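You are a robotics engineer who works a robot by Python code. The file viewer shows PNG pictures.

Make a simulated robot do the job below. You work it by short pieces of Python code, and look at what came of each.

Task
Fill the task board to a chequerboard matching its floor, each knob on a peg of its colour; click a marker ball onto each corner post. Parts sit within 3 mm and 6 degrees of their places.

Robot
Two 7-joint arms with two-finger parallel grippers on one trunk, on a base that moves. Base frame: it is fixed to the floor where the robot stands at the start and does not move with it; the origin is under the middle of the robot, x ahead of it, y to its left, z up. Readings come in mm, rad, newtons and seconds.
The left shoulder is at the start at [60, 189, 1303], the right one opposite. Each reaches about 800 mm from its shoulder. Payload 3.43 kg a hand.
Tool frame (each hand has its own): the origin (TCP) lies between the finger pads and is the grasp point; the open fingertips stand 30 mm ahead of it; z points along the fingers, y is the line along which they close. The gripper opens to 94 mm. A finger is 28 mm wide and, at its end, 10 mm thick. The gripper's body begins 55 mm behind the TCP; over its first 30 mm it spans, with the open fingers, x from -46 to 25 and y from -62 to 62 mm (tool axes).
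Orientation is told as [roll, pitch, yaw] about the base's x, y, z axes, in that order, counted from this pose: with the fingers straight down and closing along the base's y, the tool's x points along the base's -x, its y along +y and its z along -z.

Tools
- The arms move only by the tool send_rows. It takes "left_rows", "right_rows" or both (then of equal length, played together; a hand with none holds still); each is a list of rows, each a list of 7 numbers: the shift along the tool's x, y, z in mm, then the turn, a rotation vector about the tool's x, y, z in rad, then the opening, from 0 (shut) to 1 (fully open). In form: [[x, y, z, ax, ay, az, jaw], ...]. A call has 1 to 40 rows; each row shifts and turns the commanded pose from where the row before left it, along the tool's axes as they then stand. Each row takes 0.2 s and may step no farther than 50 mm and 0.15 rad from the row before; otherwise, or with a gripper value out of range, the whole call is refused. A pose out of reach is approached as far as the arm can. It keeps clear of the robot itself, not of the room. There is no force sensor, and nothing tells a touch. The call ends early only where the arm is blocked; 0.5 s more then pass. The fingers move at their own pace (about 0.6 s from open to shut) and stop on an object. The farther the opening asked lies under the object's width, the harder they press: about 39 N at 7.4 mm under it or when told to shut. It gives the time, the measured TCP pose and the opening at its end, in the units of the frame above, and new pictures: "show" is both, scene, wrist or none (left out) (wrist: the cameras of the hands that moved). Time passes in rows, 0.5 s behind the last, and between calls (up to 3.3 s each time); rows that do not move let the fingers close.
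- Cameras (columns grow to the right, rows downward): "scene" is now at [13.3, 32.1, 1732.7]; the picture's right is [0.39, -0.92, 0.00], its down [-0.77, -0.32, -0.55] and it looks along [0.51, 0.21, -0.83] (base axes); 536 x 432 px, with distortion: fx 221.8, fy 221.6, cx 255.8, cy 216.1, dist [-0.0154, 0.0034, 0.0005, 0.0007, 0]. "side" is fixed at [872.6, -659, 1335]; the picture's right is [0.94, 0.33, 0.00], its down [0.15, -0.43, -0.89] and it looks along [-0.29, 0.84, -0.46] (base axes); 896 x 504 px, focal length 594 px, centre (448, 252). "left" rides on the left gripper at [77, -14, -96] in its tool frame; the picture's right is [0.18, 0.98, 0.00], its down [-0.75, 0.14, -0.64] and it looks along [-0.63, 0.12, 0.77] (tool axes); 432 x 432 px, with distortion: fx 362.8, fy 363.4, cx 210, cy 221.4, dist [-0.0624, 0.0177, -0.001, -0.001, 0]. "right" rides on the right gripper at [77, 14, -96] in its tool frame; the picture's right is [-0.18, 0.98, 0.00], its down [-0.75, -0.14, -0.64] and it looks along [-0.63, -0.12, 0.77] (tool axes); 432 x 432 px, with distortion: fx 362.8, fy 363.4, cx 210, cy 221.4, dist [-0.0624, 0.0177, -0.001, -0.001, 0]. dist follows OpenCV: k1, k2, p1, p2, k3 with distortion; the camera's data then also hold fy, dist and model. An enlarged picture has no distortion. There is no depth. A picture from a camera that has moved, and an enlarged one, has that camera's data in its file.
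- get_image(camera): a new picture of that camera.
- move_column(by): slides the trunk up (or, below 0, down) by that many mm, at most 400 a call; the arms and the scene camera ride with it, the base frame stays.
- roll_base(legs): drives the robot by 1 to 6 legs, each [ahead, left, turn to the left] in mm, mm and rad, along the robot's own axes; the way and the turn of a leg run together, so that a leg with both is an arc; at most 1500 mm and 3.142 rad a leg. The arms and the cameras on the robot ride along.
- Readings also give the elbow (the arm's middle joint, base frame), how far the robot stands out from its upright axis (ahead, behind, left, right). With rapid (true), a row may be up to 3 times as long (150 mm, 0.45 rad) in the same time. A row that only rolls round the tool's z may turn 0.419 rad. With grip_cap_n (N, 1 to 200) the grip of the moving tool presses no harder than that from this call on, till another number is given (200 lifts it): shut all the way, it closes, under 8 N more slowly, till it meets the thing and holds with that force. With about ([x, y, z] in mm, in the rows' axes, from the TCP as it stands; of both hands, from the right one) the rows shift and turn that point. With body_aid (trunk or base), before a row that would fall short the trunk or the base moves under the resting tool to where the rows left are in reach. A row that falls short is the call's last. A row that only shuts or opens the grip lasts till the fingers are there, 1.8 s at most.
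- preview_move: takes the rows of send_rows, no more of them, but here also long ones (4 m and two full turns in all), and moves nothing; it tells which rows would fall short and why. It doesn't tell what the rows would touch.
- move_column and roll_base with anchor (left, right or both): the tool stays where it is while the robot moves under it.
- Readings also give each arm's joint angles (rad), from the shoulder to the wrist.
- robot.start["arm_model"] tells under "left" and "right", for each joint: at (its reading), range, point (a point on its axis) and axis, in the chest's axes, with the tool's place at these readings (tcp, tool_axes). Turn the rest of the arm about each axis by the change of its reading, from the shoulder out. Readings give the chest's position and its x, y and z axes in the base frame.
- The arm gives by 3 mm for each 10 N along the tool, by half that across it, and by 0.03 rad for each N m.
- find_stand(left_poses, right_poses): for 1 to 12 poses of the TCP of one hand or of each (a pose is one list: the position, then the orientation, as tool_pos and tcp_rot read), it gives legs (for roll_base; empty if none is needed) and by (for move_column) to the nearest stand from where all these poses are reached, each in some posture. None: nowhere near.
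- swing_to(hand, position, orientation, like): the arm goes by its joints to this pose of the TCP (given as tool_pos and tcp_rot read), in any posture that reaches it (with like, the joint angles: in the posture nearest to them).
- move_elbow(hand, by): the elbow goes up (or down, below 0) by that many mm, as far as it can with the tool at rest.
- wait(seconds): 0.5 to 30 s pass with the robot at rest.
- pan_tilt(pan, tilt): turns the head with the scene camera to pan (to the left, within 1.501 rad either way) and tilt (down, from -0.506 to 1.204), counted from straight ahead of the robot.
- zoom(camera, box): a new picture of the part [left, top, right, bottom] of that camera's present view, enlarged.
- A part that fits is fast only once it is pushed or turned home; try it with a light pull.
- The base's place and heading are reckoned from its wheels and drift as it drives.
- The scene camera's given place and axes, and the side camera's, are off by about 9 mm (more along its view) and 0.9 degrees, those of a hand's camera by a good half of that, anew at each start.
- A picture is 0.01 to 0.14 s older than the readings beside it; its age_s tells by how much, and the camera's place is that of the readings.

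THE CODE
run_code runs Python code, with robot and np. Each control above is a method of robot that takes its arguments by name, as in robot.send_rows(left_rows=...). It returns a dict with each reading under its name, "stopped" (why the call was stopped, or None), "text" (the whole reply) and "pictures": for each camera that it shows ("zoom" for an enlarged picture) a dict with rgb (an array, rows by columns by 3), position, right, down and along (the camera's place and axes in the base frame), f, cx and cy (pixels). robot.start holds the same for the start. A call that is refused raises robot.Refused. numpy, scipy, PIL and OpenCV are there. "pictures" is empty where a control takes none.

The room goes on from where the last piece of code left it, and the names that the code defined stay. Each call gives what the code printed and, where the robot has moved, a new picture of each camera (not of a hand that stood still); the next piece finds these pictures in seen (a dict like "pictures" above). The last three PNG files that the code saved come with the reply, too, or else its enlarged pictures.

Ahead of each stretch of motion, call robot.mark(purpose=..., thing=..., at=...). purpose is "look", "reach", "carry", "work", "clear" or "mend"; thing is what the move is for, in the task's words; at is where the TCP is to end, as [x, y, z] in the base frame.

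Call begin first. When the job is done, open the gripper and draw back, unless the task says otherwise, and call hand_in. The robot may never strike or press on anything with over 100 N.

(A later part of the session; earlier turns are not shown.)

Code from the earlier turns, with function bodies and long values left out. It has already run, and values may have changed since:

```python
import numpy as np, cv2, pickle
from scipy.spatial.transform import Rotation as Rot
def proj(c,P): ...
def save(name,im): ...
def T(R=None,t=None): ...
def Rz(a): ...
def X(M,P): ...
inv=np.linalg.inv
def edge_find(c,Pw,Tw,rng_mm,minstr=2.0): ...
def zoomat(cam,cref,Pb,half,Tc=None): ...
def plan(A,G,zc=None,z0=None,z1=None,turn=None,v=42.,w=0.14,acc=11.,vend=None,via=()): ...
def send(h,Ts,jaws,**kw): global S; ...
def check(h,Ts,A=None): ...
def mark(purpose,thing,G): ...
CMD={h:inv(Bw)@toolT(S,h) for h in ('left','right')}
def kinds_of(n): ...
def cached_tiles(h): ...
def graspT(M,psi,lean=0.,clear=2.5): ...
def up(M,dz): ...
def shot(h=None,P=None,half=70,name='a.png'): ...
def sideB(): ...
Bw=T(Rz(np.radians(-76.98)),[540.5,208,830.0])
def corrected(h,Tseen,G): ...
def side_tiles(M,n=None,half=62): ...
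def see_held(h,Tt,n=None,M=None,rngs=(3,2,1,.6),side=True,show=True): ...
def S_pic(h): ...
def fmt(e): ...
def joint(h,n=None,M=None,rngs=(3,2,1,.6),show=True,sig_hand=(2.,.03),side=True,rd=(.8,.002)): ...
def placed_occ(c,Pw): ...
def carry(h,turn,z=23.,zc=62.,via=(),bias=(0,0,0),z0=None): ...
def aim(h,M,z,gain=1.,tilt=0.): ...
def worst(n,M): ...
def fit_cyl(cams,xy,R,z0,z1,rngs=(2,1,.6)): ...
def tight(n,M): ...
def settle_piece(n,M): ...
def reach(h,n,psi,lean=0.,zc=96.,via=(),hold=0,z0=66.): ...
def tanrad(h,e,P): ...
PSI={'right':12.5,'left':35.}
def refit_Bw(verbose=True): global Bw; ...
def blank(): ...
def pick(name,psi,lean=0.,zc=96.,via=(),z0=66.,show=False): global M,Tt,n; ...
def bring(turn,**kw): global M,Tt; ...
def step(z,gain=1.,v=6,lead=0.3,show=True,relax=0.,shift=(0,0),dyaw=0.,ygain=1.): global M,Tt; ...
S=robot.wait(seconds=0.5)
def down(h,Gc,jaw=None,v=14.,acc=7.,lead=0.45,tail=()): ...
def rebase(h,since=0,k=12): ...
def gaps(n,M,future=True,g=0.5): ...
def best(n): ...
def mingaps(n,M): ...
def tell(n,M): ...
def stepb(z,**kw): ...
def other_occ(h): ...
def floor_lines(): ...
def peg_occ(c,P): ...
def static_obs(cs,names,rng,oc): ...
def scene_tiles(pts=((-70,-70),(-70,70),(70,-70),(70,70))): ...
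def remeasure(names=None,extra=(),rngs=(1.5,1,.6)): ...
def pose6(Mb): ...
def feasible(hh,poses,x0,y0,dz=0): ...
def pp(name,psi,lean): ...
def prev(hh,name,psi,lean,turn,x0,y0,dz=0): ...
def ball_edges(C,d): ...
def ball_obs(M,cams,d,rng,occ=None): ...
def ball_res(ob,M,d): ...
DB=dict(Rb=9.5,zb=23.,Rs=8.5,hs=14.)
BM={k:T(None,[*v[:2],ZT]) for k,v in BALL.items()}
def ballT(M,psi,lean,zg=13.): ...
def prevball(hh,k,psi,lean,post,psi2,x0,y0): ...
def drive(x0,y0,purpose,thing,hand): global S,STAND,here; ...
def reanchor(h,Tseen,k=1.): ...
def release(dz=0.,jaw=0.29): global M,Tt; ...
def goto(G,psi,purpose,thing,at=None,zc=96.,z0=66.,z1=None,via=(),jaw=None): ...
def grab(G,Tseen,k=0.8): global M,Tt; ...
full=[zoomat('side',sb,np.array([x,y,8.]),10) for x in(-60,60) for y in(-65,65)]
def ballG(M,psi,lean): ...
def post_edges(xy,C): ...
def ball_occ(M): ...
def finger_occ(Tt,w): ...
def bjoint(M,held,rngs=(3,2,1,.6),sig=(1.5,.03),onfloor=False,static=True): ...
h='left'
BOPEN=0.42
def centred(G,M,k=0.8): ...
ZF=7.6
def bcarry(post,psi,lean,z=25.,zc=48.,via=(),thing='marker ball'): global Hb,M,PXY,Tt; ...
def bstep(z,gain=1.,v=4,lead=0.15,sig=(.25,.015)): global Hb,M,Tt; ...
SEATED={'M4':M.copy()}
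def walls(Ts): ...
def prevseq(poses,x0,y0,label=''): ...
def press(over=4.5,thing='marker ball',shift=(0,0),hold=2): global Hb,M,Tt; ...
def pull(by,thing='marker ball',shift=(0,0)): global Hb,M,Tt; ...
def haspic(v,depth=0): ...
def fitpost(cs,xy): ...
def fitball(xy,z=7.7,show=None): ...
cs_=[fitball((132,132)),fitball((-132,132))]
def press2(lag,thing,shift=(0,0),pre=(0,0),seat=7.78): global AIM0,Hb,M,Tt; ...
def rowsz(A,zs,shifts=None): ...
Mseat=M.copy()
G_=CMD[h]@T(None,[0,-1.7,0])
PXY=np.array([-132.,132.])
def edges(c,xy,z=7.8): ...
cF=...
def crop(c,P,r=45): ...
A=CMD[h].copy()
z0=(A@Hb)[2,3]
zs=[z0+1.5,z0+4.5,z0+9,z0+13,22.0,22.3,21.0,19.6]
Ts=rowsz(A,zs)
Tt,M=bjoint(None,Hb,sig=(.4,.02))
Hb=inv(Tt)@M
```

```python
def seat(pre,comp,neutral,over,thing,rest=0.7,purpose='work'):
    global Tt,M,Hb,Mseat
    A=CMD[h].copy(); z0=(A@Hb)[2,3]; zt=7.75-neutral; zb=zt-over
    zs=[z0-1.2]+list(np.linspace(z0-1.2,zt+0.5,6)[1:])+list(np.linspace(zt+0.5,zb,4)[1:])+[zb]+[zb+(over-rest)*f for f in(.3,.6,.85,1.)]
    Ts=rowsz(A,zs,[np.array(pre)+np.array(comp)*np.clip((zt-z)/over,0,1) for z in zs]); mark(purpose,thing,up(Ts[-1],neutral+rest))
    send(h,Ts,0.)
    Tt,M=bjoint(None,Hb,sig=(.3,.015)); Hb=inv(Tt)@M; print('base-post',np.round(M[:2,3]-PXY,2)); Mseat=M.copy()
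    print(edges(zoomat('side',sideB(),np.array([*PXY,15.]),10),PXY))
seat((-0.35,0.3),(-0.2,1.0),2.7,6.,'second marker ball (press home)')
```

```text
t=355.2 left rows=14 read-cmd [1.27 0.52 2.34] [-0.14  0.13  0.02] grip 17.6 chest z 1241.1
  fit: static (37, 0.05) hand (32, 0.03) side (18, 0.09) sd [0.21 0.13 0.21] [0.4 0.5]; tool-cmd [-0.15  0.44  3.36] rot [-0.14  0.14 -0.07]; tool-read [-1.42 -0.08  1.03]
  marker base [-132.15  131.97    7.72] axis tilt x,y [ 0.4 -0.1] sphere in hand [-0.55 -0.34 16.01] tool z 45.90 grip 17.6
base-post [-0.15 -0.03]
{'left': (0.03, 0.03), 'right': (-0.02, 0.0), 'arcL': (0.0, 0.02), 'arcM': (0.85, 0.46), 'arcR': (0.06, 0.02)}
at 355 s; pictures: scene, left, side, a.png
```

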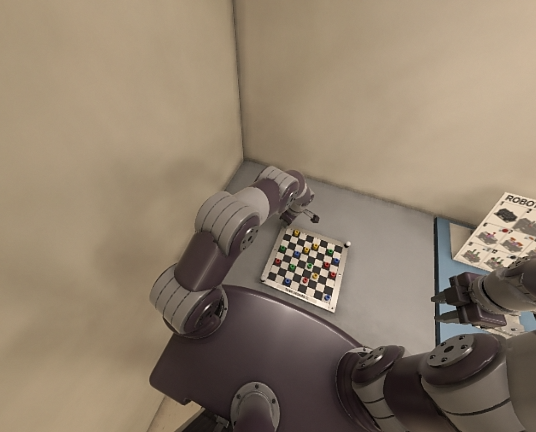

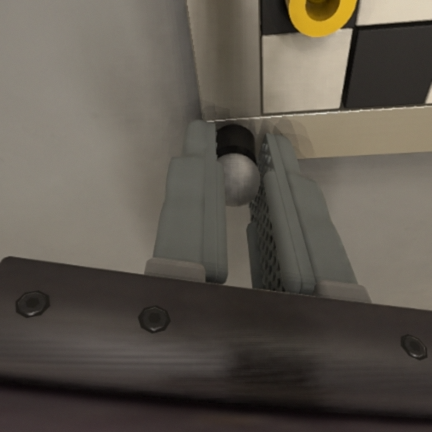

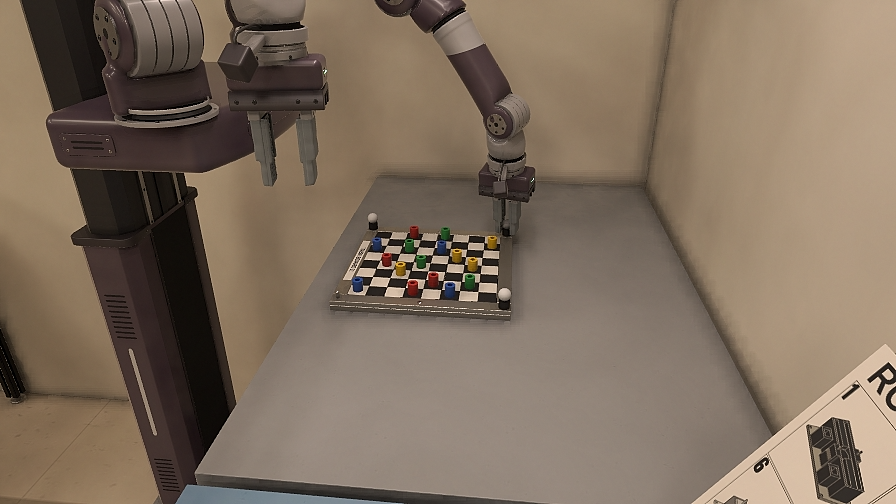

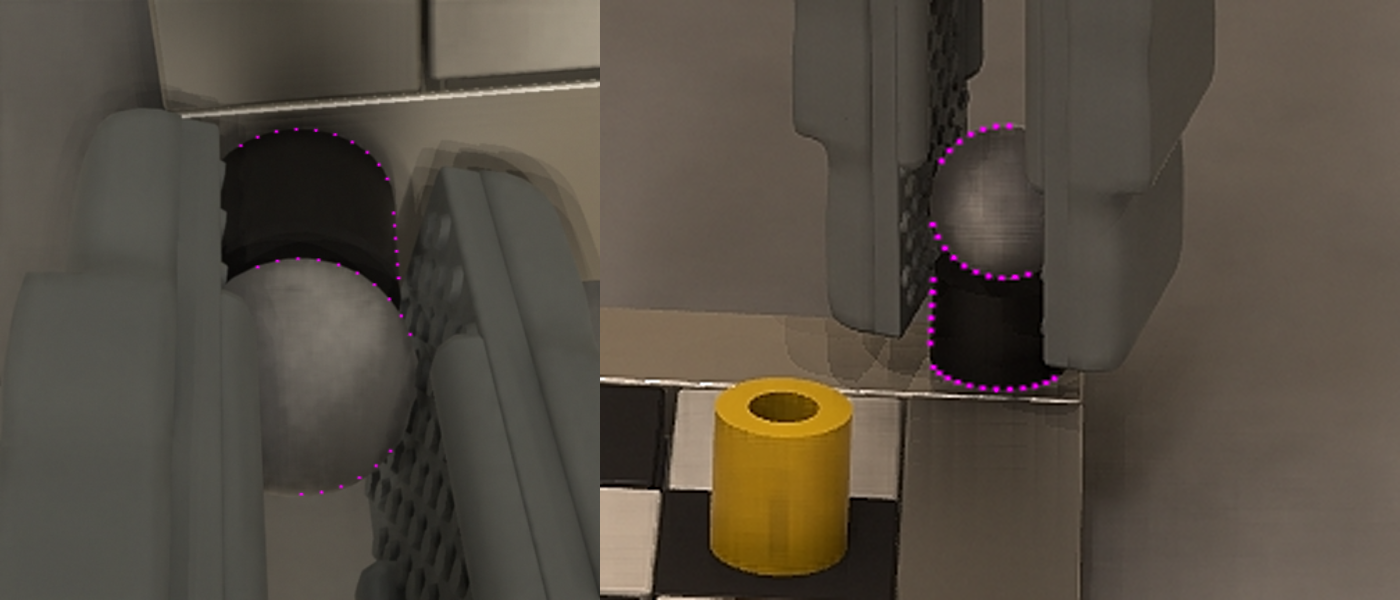

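```python
mark('clear','second marker ball',up(CMD[h],40))
send(h,[CMD[h]],BOPEN)
Tt,M=bjoint(Mseat,None,rngs=(2,1,.6)); print('base-post',np.round(M[:2,3]-PXY,2))
for xy in((-132,132),(-132,-132),(132,132)): print(xy,edges(zoomat('side',sideB(),np.array([*xy,15.]),10),xy))
```

```text
t=356.1 left rows=1 read-cmd [1.52 1.18 1.34] [ 0.02 -0.34 -0.08] grip 39.6 chest z 1241.6
  fit: static (44, 0.05) hand (57, 0.06) side (56, 0.13) sd [0.27 0.1  0.18] [0.3 0.6]; tool-cmd [0.64 0.25 1.24] rot [-0.01 -0.34 -0.21]; tool-read [-0.89 -0.93 -0.1 ]
  marker base [-131.71  132.04    8.01] axis tilt x,y [0.4 0.3] sphere in hand [-1.52 -0.54 13.69] tool z 43.77 grip 39.6
base-post [0.29 0.04]
(-132, 132) {'left': (-0.01, 0.04), 'right': (0.22, 0.05), 'arcL': (-0.01, 0.03), 'arcM': (0.86, 0.45), 'arcR': (0.09, 0.02)}
(-132, -132) {'left': (0.07, 0.04), 'right': (0.29, 0.04), 'arcL': (-0.04, 0.02), 'arcM': (-0.0, 0.03), 'arcR': (0.08, 0.02)}
(132, 132) {'left': (-0.0, 0.04), 'right': (0.11, 0.01), 'arcL': (0.02, 0.01), 'arcM': (0.88, 0.42), 'arcR': (0.1, 0.02)}
at 356 s; pictures: scene, left, side, a.png
```

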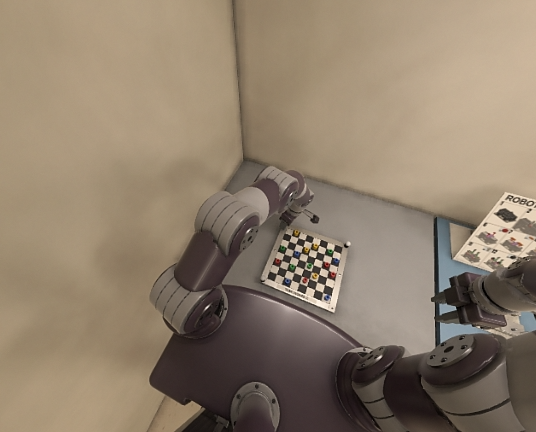

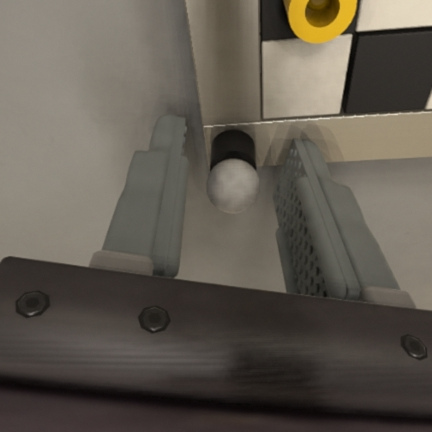

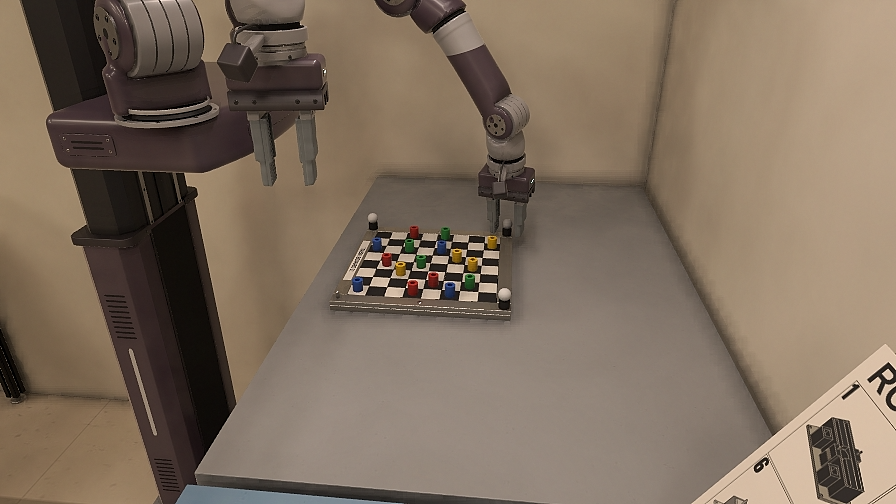

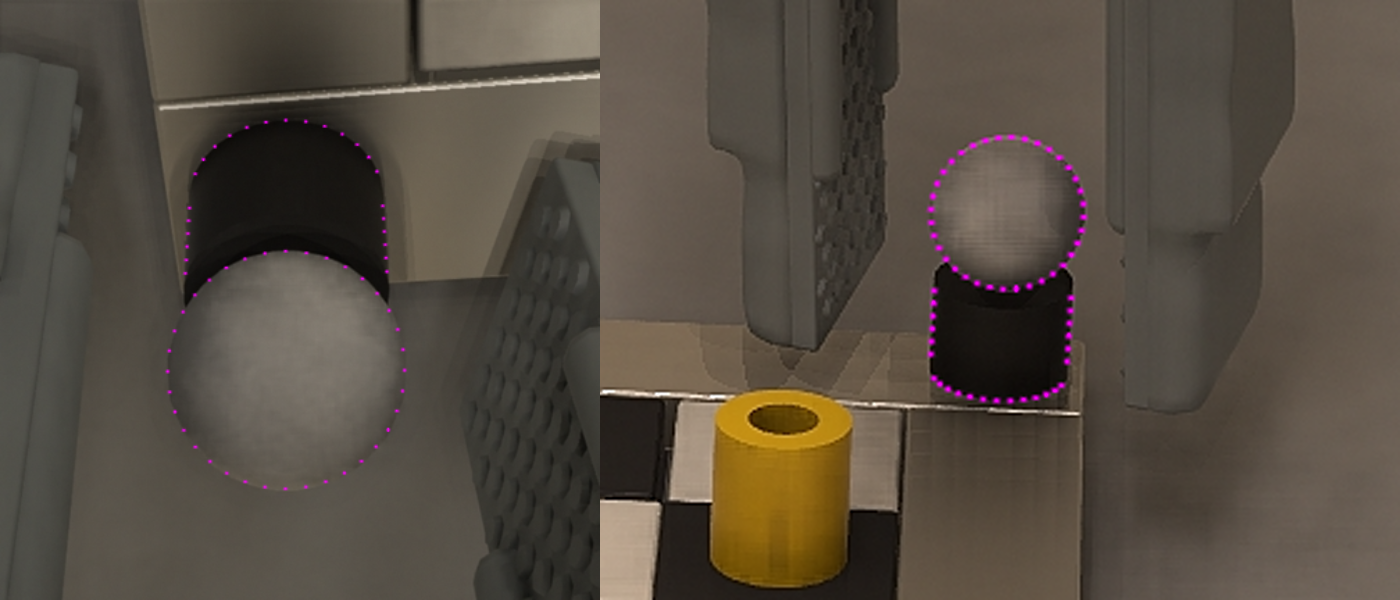

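```python
SEATED['M3']=M.copy()
k=kk='M1'; psi,lean=78,10
reanchor(h,Tt,0.6)
G=ballG(BM[k],psi,lean); A=up(G,34)
Ts,u=plan(CMD[h],A,zc=92,z0=82,z1=A[2,3]+8,turn=psi-PSI[h],vend=6.); print(walls(Ts))
ok=goto(A,psi,'reach','fourth marker ball',G,zc=92,z0=82,jaw=BOPEN)
Tt,M=bjoint(BM[k],None,rngs=(6,4,2,1,.6),onfloor=True,static=False)
print(S['left_joint angles'],np.round(X(inv(Bw),S['left_elbow'])))
```

```text
back wall 266 (row 0), left wall 27 (row 12)
t=359.9 left rows=14 read-cmd [1.   0.69 1.91] [-0.05  0.04  0.04] grip 39.6 chest z 1241.9
  fit: static (0, None) hand (61, 0.07) side (56, 0.07) sd [0.14 0.06 0.08] [0.1 0.1]; tool-cmd [0.51 0.61 1.02] rot [-0.03  0.03  0.04]; tool-read [-0.49 -0.08 -0.89]
  marker base [-418.     70.68   -9.93] axis tilt x,y [0. 0.] sphere in hand [ 5.77  0.67 49.55] tool z 62.38 grip 39.6
[0.391, 0.78, 0.808, 1.056, -0.363, 0.421, 1.295] [-315.  -85.  485.]
at 360 s; pictures: scene, left, side, a.png
```

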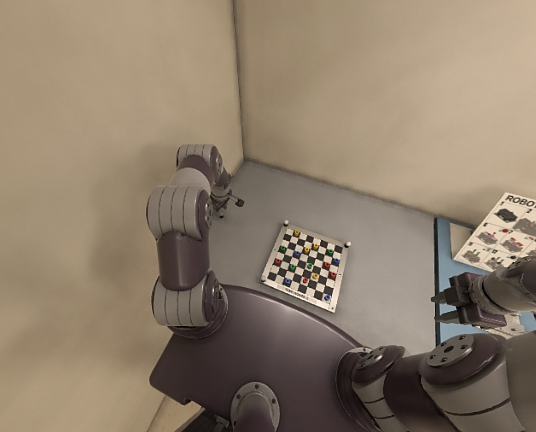

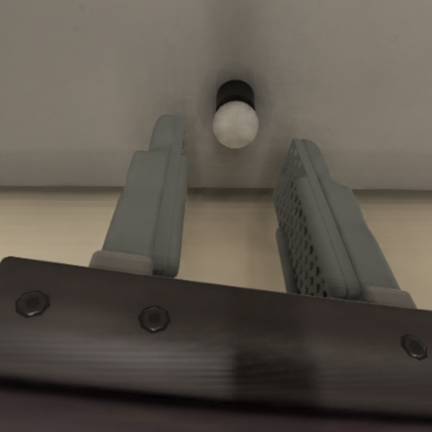

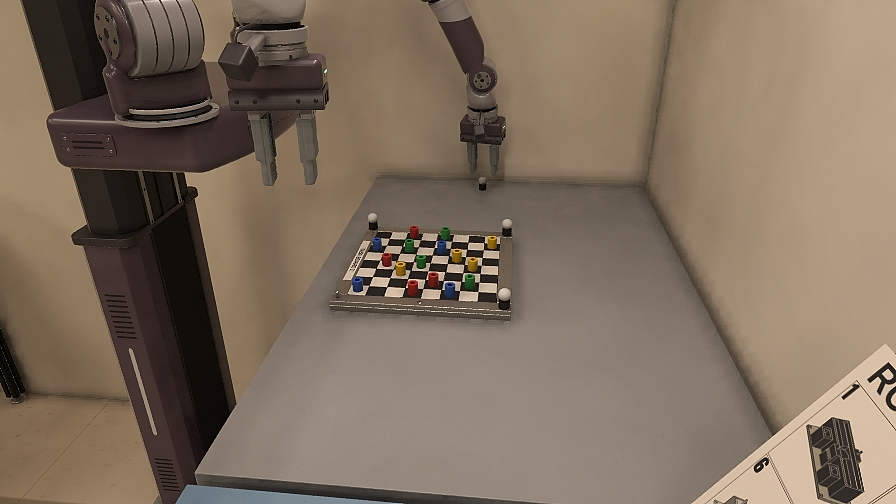

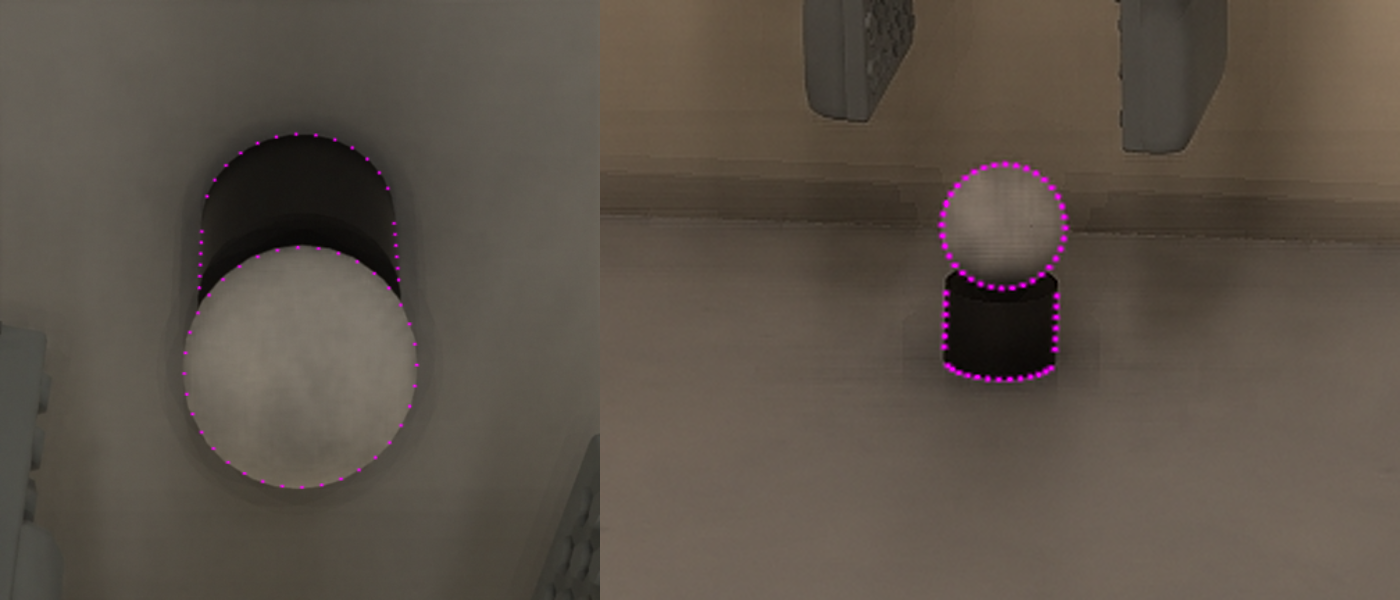

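```python
down(h,up(centred(G,M,k=0.5),1.0),v=12,acc=5)
Tt,M=bjoint(BM[k],None,onfloor=True,static=False)
```

```text
t=361.4 left rows=6 read-cmd [0.89 1.81 0.72] [-0.05  0.04  0.04] grip 39.6 chest z 1241.9
  fit: static (0, None) hand (58, 0.09) side (50, 0.07) sd [0.14 0.07 0.08] [0.1 0.1]; tool-cmd [0.85 1.2  0.6 ] rot [-0.04  0.02  0.04]; tool-read [-0.04 -0.61 -0.13]
  marker base [-418.     70.73   -9.98] axis tilt x,y [0. 0.] sphere in hand [-0.2   0.53 16.19] tool z 28.44 grip 39.6
at 361 s; pictures: scene, left, side, a.png
```

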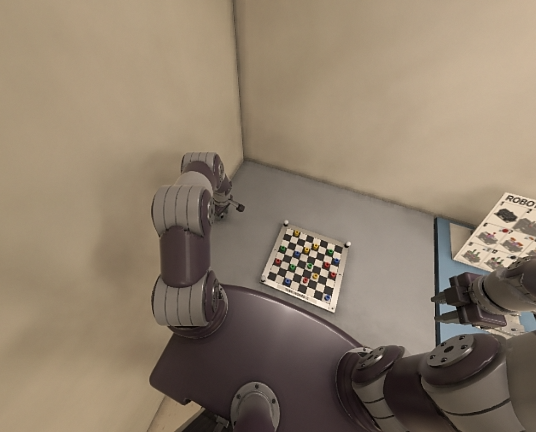

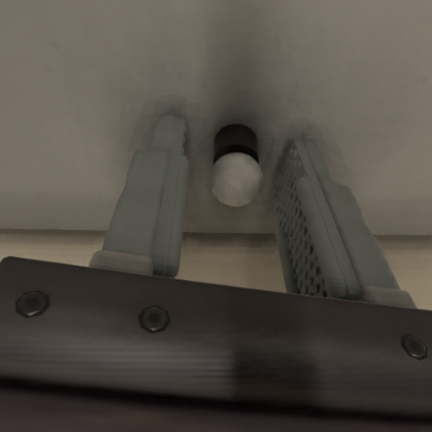

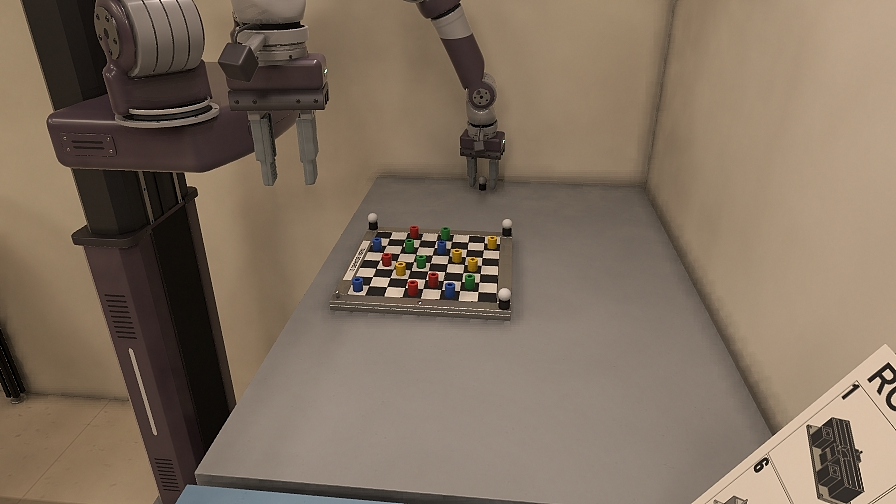

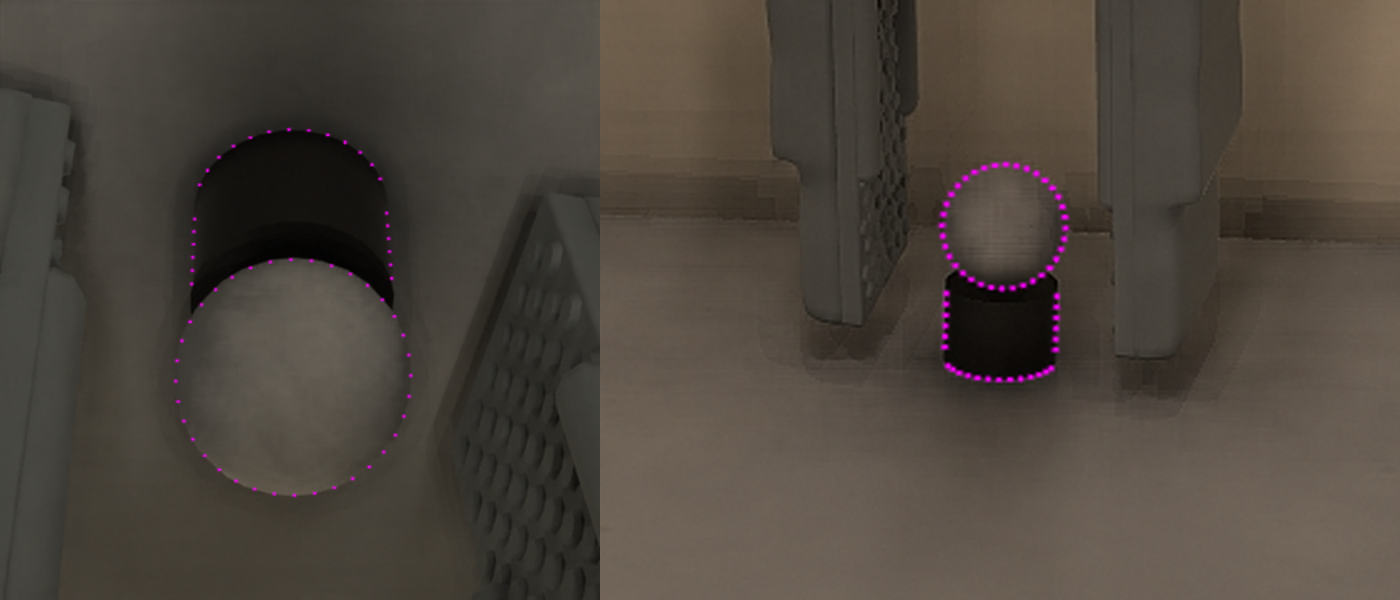

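```python
Hb=inv(Tt)@M; Hb[1,3]-=0.85
G_=CMD[h]@T(None,[0,0.8,0]); send(h,[G_,G_,G_],[BOPEN,0.,0.])
Tt,M=bjoint(None,Hb,sig=(.4,.03),static=False); Hb=inv(Tt)@M
psi2=75; R=Rz(np.radians(psi2-PSI[h]))@CMD[h][:3,:3]; G2=T(R,np.r_[132,-132,23]-R@Hb[:3,3]); dz=G2[2,3]-23
Ts,u=plan(CMD[h],G2,zc=48+dz,z0=2+dz,z1=34+dz,turn=psi2-PSI[h],v=32,w=0.12,acc=7,vend=6.)
for T_ in Ts: print(np.round((T_@Hb)[:3,3]),end=' ')
print(walls(Ts),check(h,Ts))
```

```text
t=362.3 left rows=3 read-cmd [0.45 2.22 0.92] [-0.16  0.06  0.01] grip 17.9 chest z 1241.9
  fit: static (0, None) hand (34, 0.07) side (31, 0.08) sd [0.97 0.15 0.4 ] [0.5 0.6]; tool-cmd [0.59 1.67 0.95] rot [-0.16  0.06  0.01]; tool-read [ 0.14 -0.55  0.03]
  marker base [-417.93   71.61   -9.78] axis tilt x,y [ 0.5 -0.9] sphere in hand [ 0.32 -0.45 16.26] tool z 28.80 grip 17.9
[-418.   70.   -7.] [-418.   70.    4.] [-413.   68.   20.] [-396.   62.   36.] [-369.   52.   46.] [-340.   41.   48.] [-310.   30.   48.] [-280.   19.   48.] [-251.    8.   48.] [-221.   -2.   48.] [-191.  -13.   48.] [-162.  -24.   48.] [-132.  -35.   48.] [-103.  -46.   48.] [-73. -57.  48.] [-43. -68.  48.] [-14. -79.  48.] [ 16. -89.  48.] [  46. -100.   48.] [  75. -111.   48.] [ 100. -120.   46.] [ 119. -127.   42.] [ 132. -132.   36.] [ 132. -132.   26.] [ 132. -132.   23.] back wall 329 (row 0), left wall 26 (row 0) True
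at 362 s; pictures: scene, left, side, a.png
```

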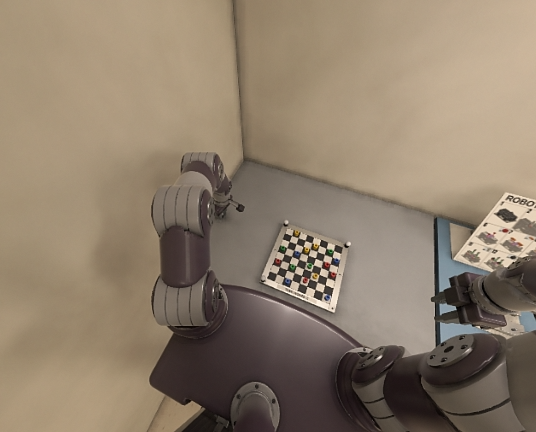

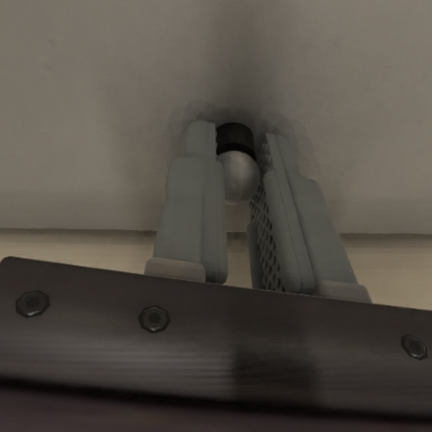

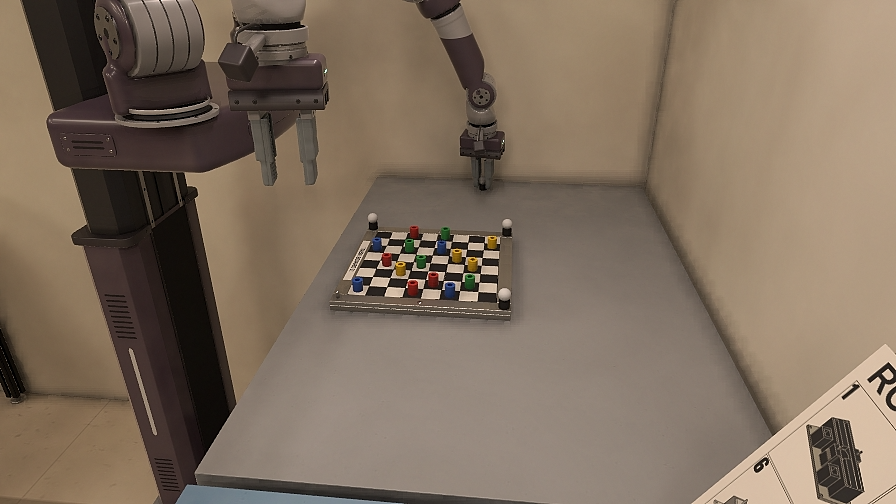

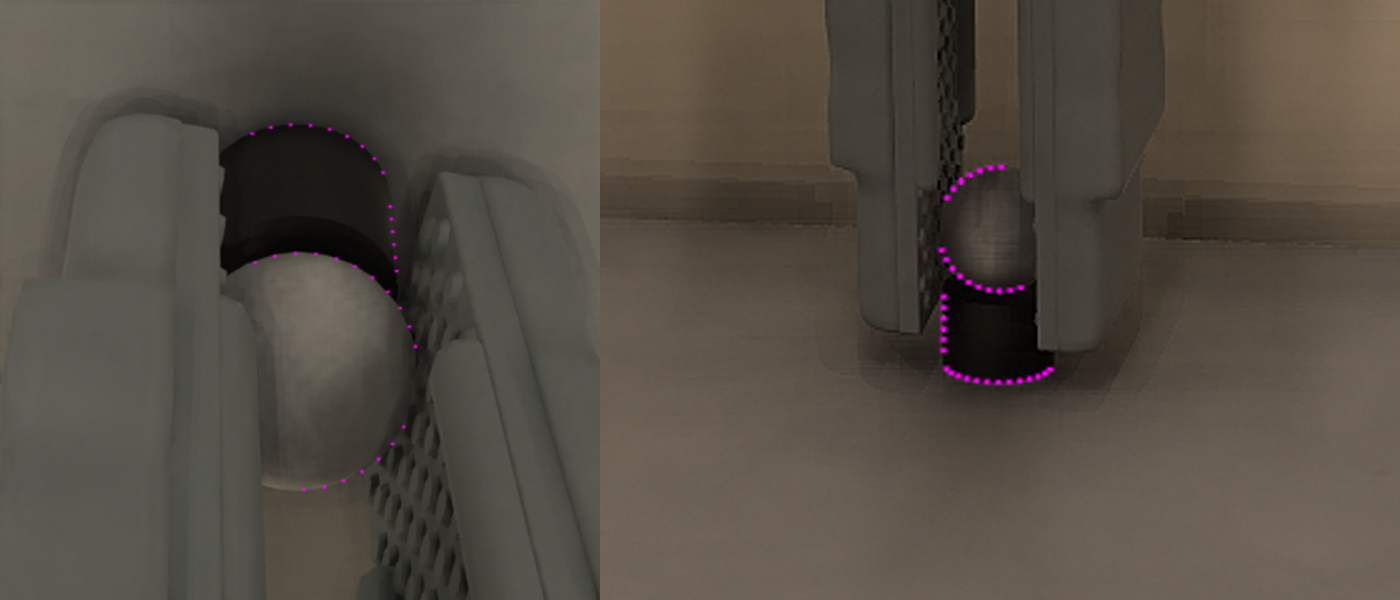

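```python
bcarry((1,-1),75,10,z=24,zc=48,thing='fourth marker ball to the near-right post')
```

```text
t=368.5 left rows=25 read-cmd [-0.29 -0.51 -1.71] [ 0.12 -0.   -0.02] grip 17.9 chest z 1241.9
  fit: static (116, 0.04) hand (33, 0.05) side (28, 0.04) sd [0.3  0.15 0.23] [0.5 0.6]; tool-cmd [-1.13 -1.28 -0.86] rot [ 0.22  0.08 -0.06]; tool-read [-0.83 -0.77  0.85]
  marker base [ 130.56 -133.1    22.6 ] axis tilt x,y [ 0.1 -1.1] sphere in hand [ 0.01 -0.44 16.87] tool z 61.72 grip 17.9
base-post [-1.44 -1.1 ] [-1.112, 0.702, 1.007, 0.883, -0.187, 0.689, 2.569]
at 369 s; pictures: scene, left, side, a.png
```

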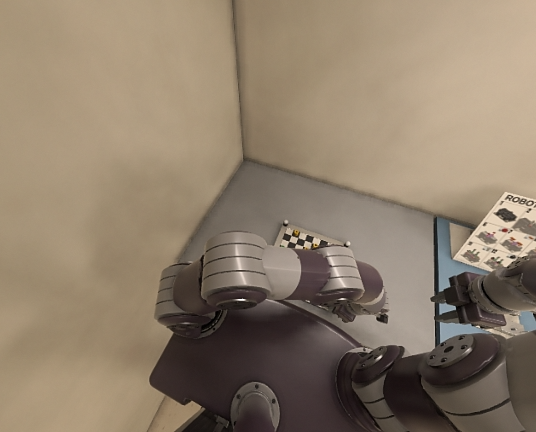

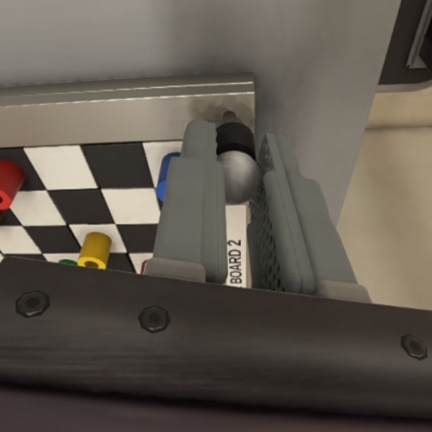

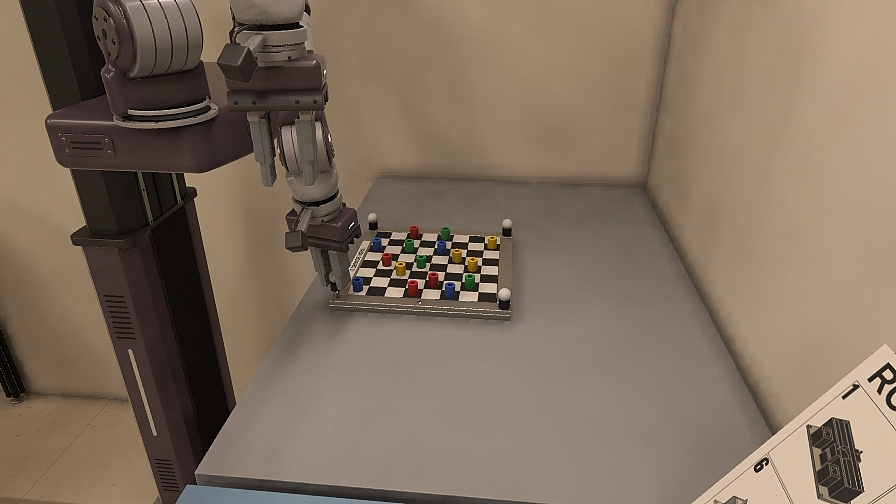

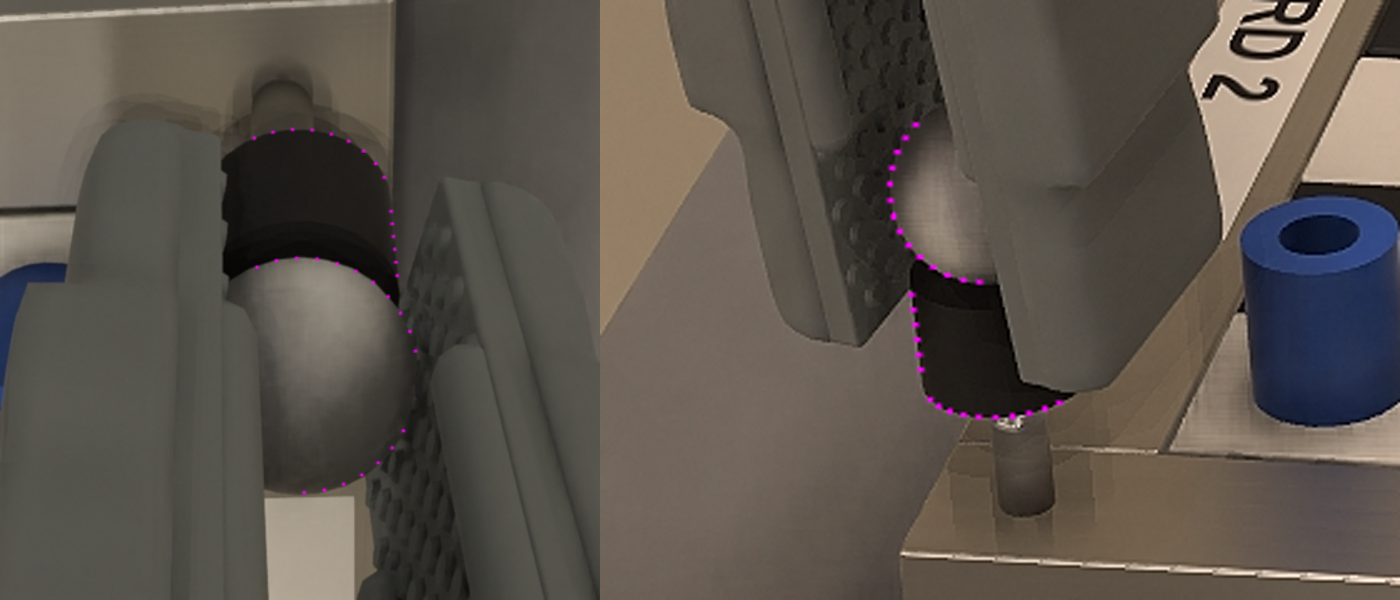

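```python
mark('carry','fourth marker ball onto the near-right post',up(CMD[h],ZF-M[2,3]))
G_=CMD[h].copy(); G_[:3,3]+=np.r_[(PXY+[-0.1,0.05]-M[:2,3])*0.8,-2.6]
Ts,u=plan(CMD[h],G_,v=2,acc=2); send(h,Ts,0.)
Tt,M=bjoint(None,Hb,sig=(.3,.015)); Hb=inv(Tt)@M; print('base-post',np.round(M[:2,3]-PXY,2))
```

```text
t=369.3 left rows=3 read-cmd [-2.07 -0.04 -0.81] [ 0.09  0.12 -0.01] grip 17.9 chest z 1241.9
  fit: static (94, 0.04) hand (33, 0.04) side (29, 0.04) sd [0.26 0.13 0.19] [0.4 0.5]; tool-cmd [-1.2  -0.12 -0.61] rot [ 0.17  0.15 -0.05]; tool-read [ 0.87 -0.08  0.2 ]
  marker base [ 131.49 -131.11   20.22] axis tilt x,y [ 0.1 -1.2] sphere in hand [ 0.   -0.32 16.91] tool z 59.37 grip 17.9
base-post [-0.51  0.89]
at 369 s; pictures: scene, side, a.png
```

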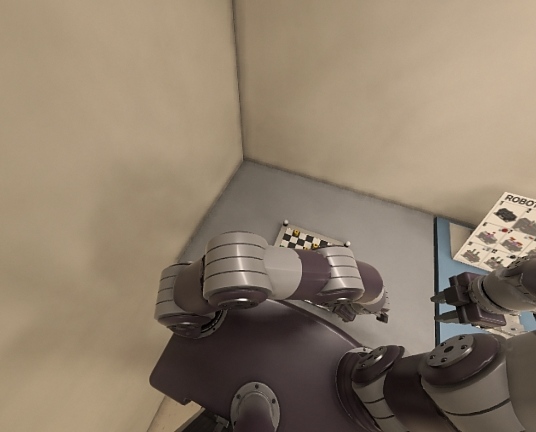

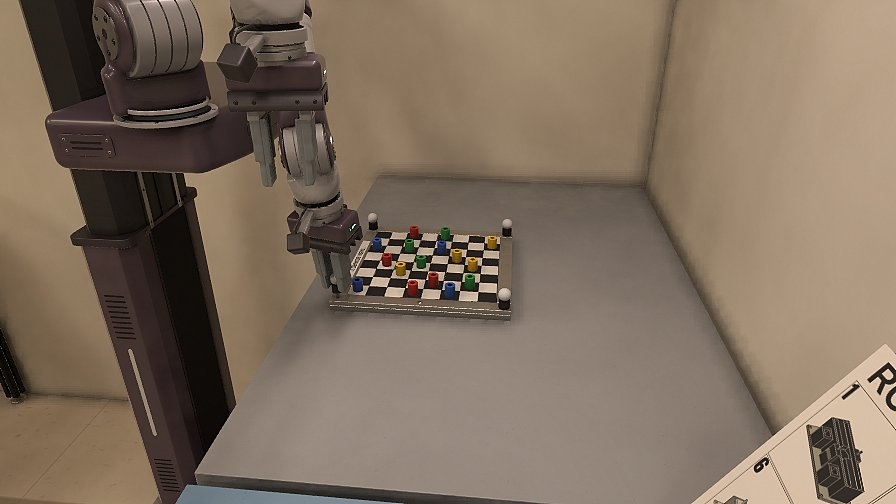

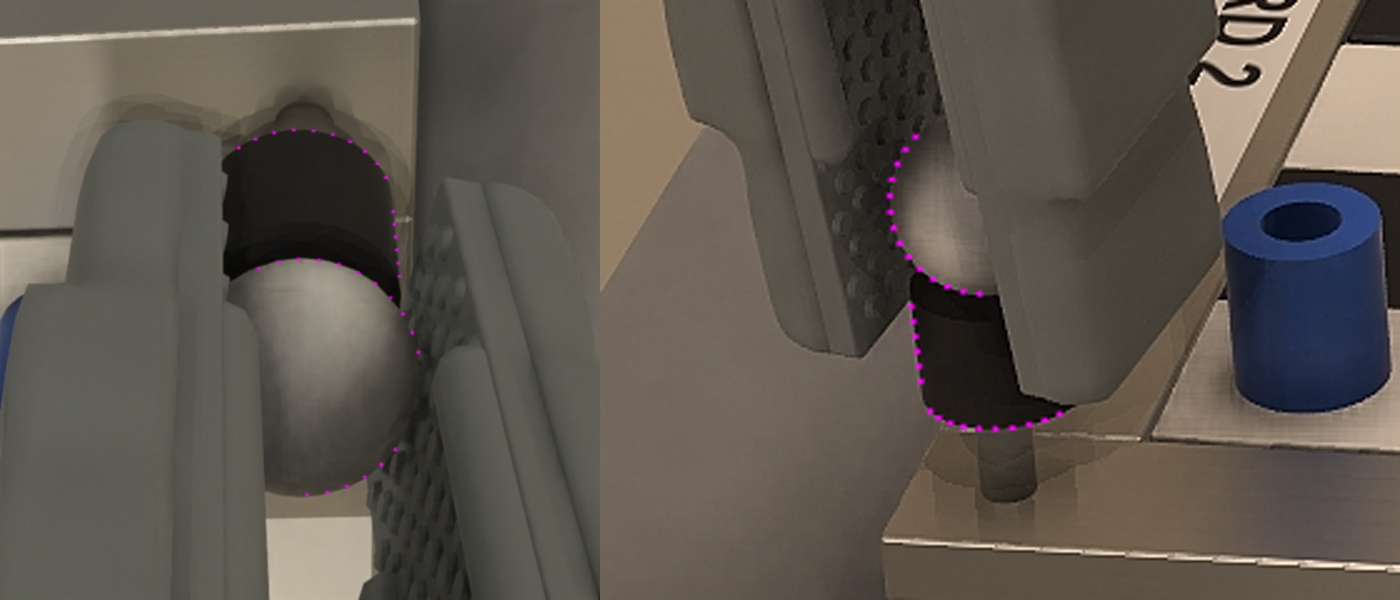

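```python
def seat(pre,comp,neutral,over,thing,rest=0.7,rot=(0,0,0)):
    global Tt,M,Hb,Mseat
    A=CMD[h].copy(); p=(A@Hb)[:3,3]; A=T(None,p)@T(Rot.from_rotvec(np.radians(rot)).as_matrix(),[0,0,0])@T(None,-p)@A
    z0=p[2]; zt=7.75-neutral; zb=zt-over
    zs=[z0-0.6]+list(np.linspace(z0-0.6,zt+0.5,6)[1:])+list(np.linspace(zt+0.5,zb,4)[1:])+[zb]+[zb+(over-rest)*f for f in(.3,.6,.85,1.)]
    Ts=rowsz(A,zs,[np.array(pre)+np.array(comp)*np.clip((zt-z)/over,0,1) for z in zs]); mark('work',thing,up(Ts[-1],neutral+rest))
    send(h,Ts,0.)
    Tt,M=bjoint(None,Hb,sig=(.3,.015)); Hb=inv(Tt)@M; print('base-post',np.round(M[:2,3]-PXY,2)); Mseat=M.copy()
    print(edges(zoomat('side',sideB(),np.array([*PXY,15.]),10),PXY))
seat((0.3,-0.55),(0,0.5),0.,6.,'fourth marker ball (press home)',rest=1.2,rot=(-0.8,0,0))
```

```text
t=372.4 left rows=14 read-cmd [-0.1   1.71  2.24] [0.24 0.3  0.05] grip 17.9 chest z 1241.8
  fit: static (52, 0.07) hand (33, 0.06) side (29, 0.03) sd [0.28 0.14 0.21] [0.4 0.5]; tool-cmd [-0.42 -0.31  1.48] rot [0.28 0.26 0.08]; tool-read [-0.32 -2.02 -0.76]
  marker base [ 132.47 -131.74    8.08] axis tilt x,y [ 0.2 -0.4] sphere in hand [-0.03 -0.3  16.88] tool z 47.21 grip 17.9
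base-post [0.47 0.26]
{'left': (0.04, 0.04), 'right': None, 'arcL': (0.01, 0.37), 'arcM': (0.08, 0.49), 'arcR': (0.1, 0.16)}
at 372 s; pictures: scene, left, side, a.png
```

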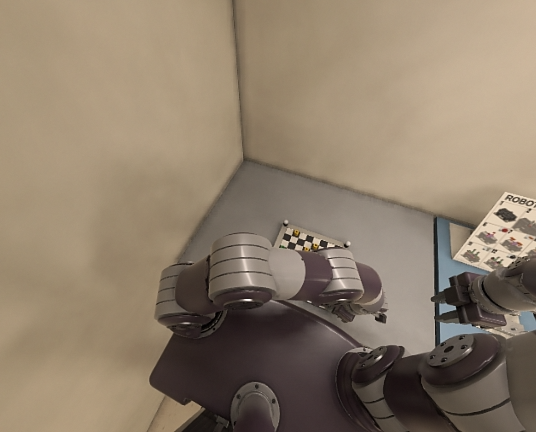

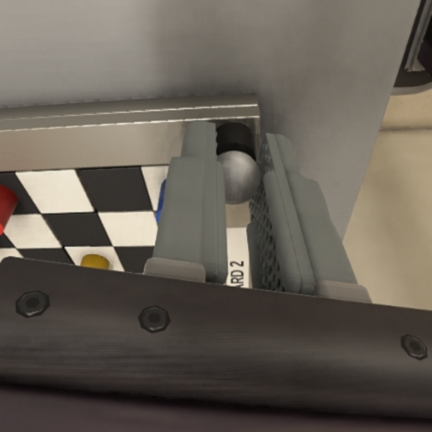

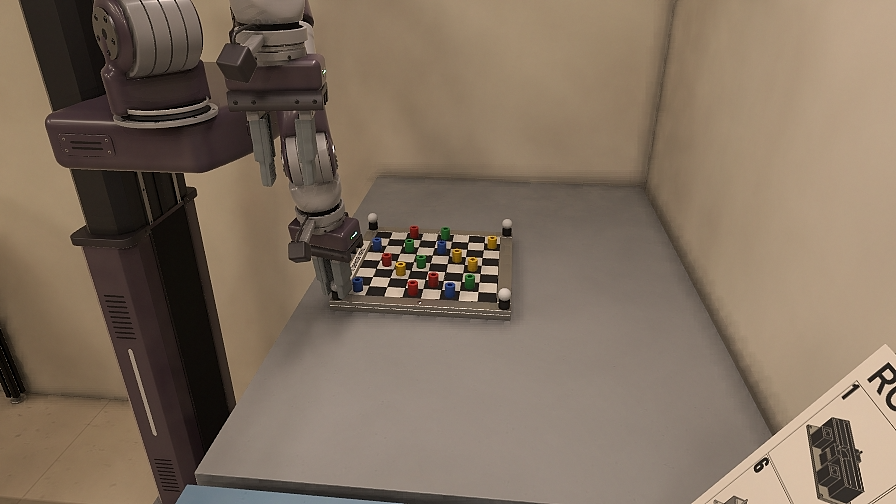

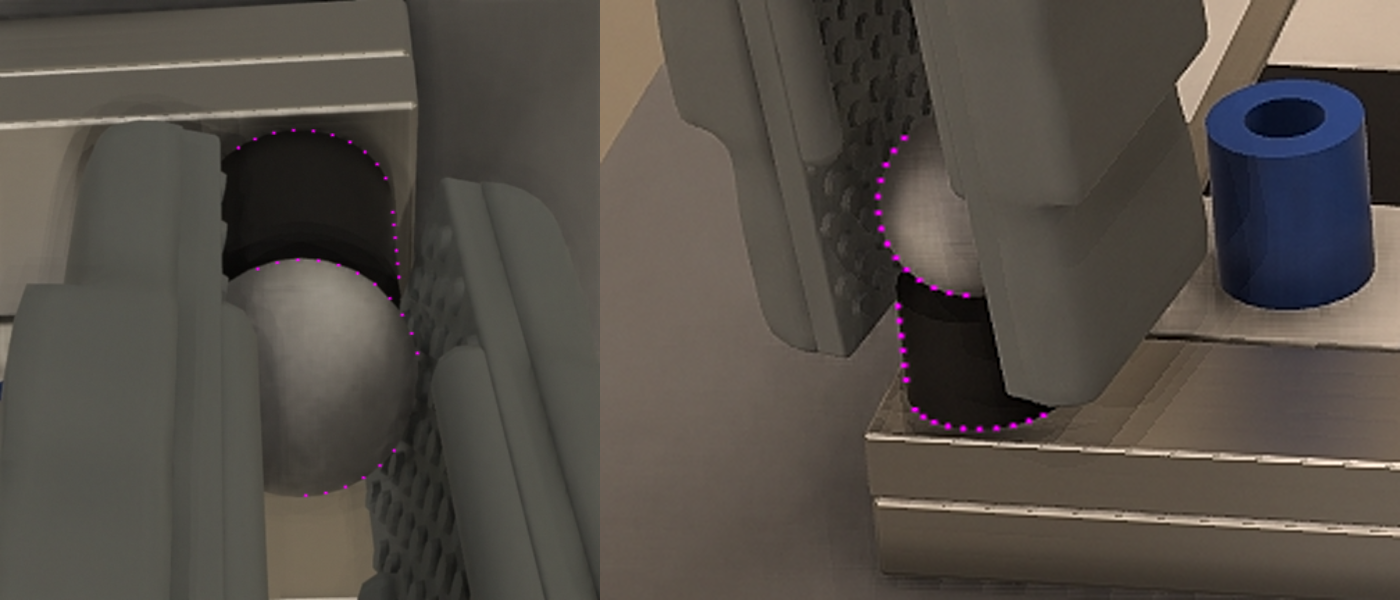

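```python
mark('clear','fourth marker ball',up(CMD[h],40))
send(h,[CMD[h]],0.36)
Tt,M=bjoint(Mseat,None,rngs=(2,1,.6)); print('base-post',np.round(M[:2,3]-PXY,2))
for xy in((132,-132),(-132,132),(-132,-132),(132,132)): print(xy,edges(zoomat('side',sideB(),np.array([*xy,15.]),10),xy))
```

```text
t=373.1 left rows=1 read-cmd [ 0.08 -0.18 -1.86] [0.13 0.33 0.07] grip 33.8 chest z 1241.8
  fit: static (28, 0.05) hand (61, 0.06) side (36, 0.05) sd [0.31 0.15 0.24] [0.3 0.5]; tool-cmd [-0.39  0.01 -1.29] rot [0.24 0.4  0.14]; tool-read [-0.47  0.19  0.57]
  marker base [ 132.86 -131.65    8.46] axis tilt x,y [0.7 0.1] sphere in hand [-0.01 -0.41 13.68] tool z 44.43 grip 33.8
base-post [0.86 0.35]
(132, -132) {'left': (0.06, 0.03), 'right': (-1.05, 0.12), 'arcL': (-0.01, 0.51), 'arcM': (0.12, 0.47), 'arcR': (0.12, 0.02)}
(-132, 132) {'left': (-0.01, 0.04), 'right': (0.2, 0.04), 'arcL': (-0.02, 0.03), 'arcM': (0.4, 0.44), 'arcR': (0.07, 0.01)}
(-132, -132) {'left': (0.07, 0.04), 'right': (0.29, 0.04), 'arcL': (-0.04, 0.02), 'arcM': (-0.01, 0.03), 'arcR': (0.07, 0.02)}
(132, 132) {'left': (-0.0, 0.04), 'right': (0.2, 0.04), 'arcL': (0.02, 0.01), 'arcM': (0.88, 0.42), 'arcR': (0.11, 0.02)}
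at 373 s; pictures: scene, left, side, a.png
```

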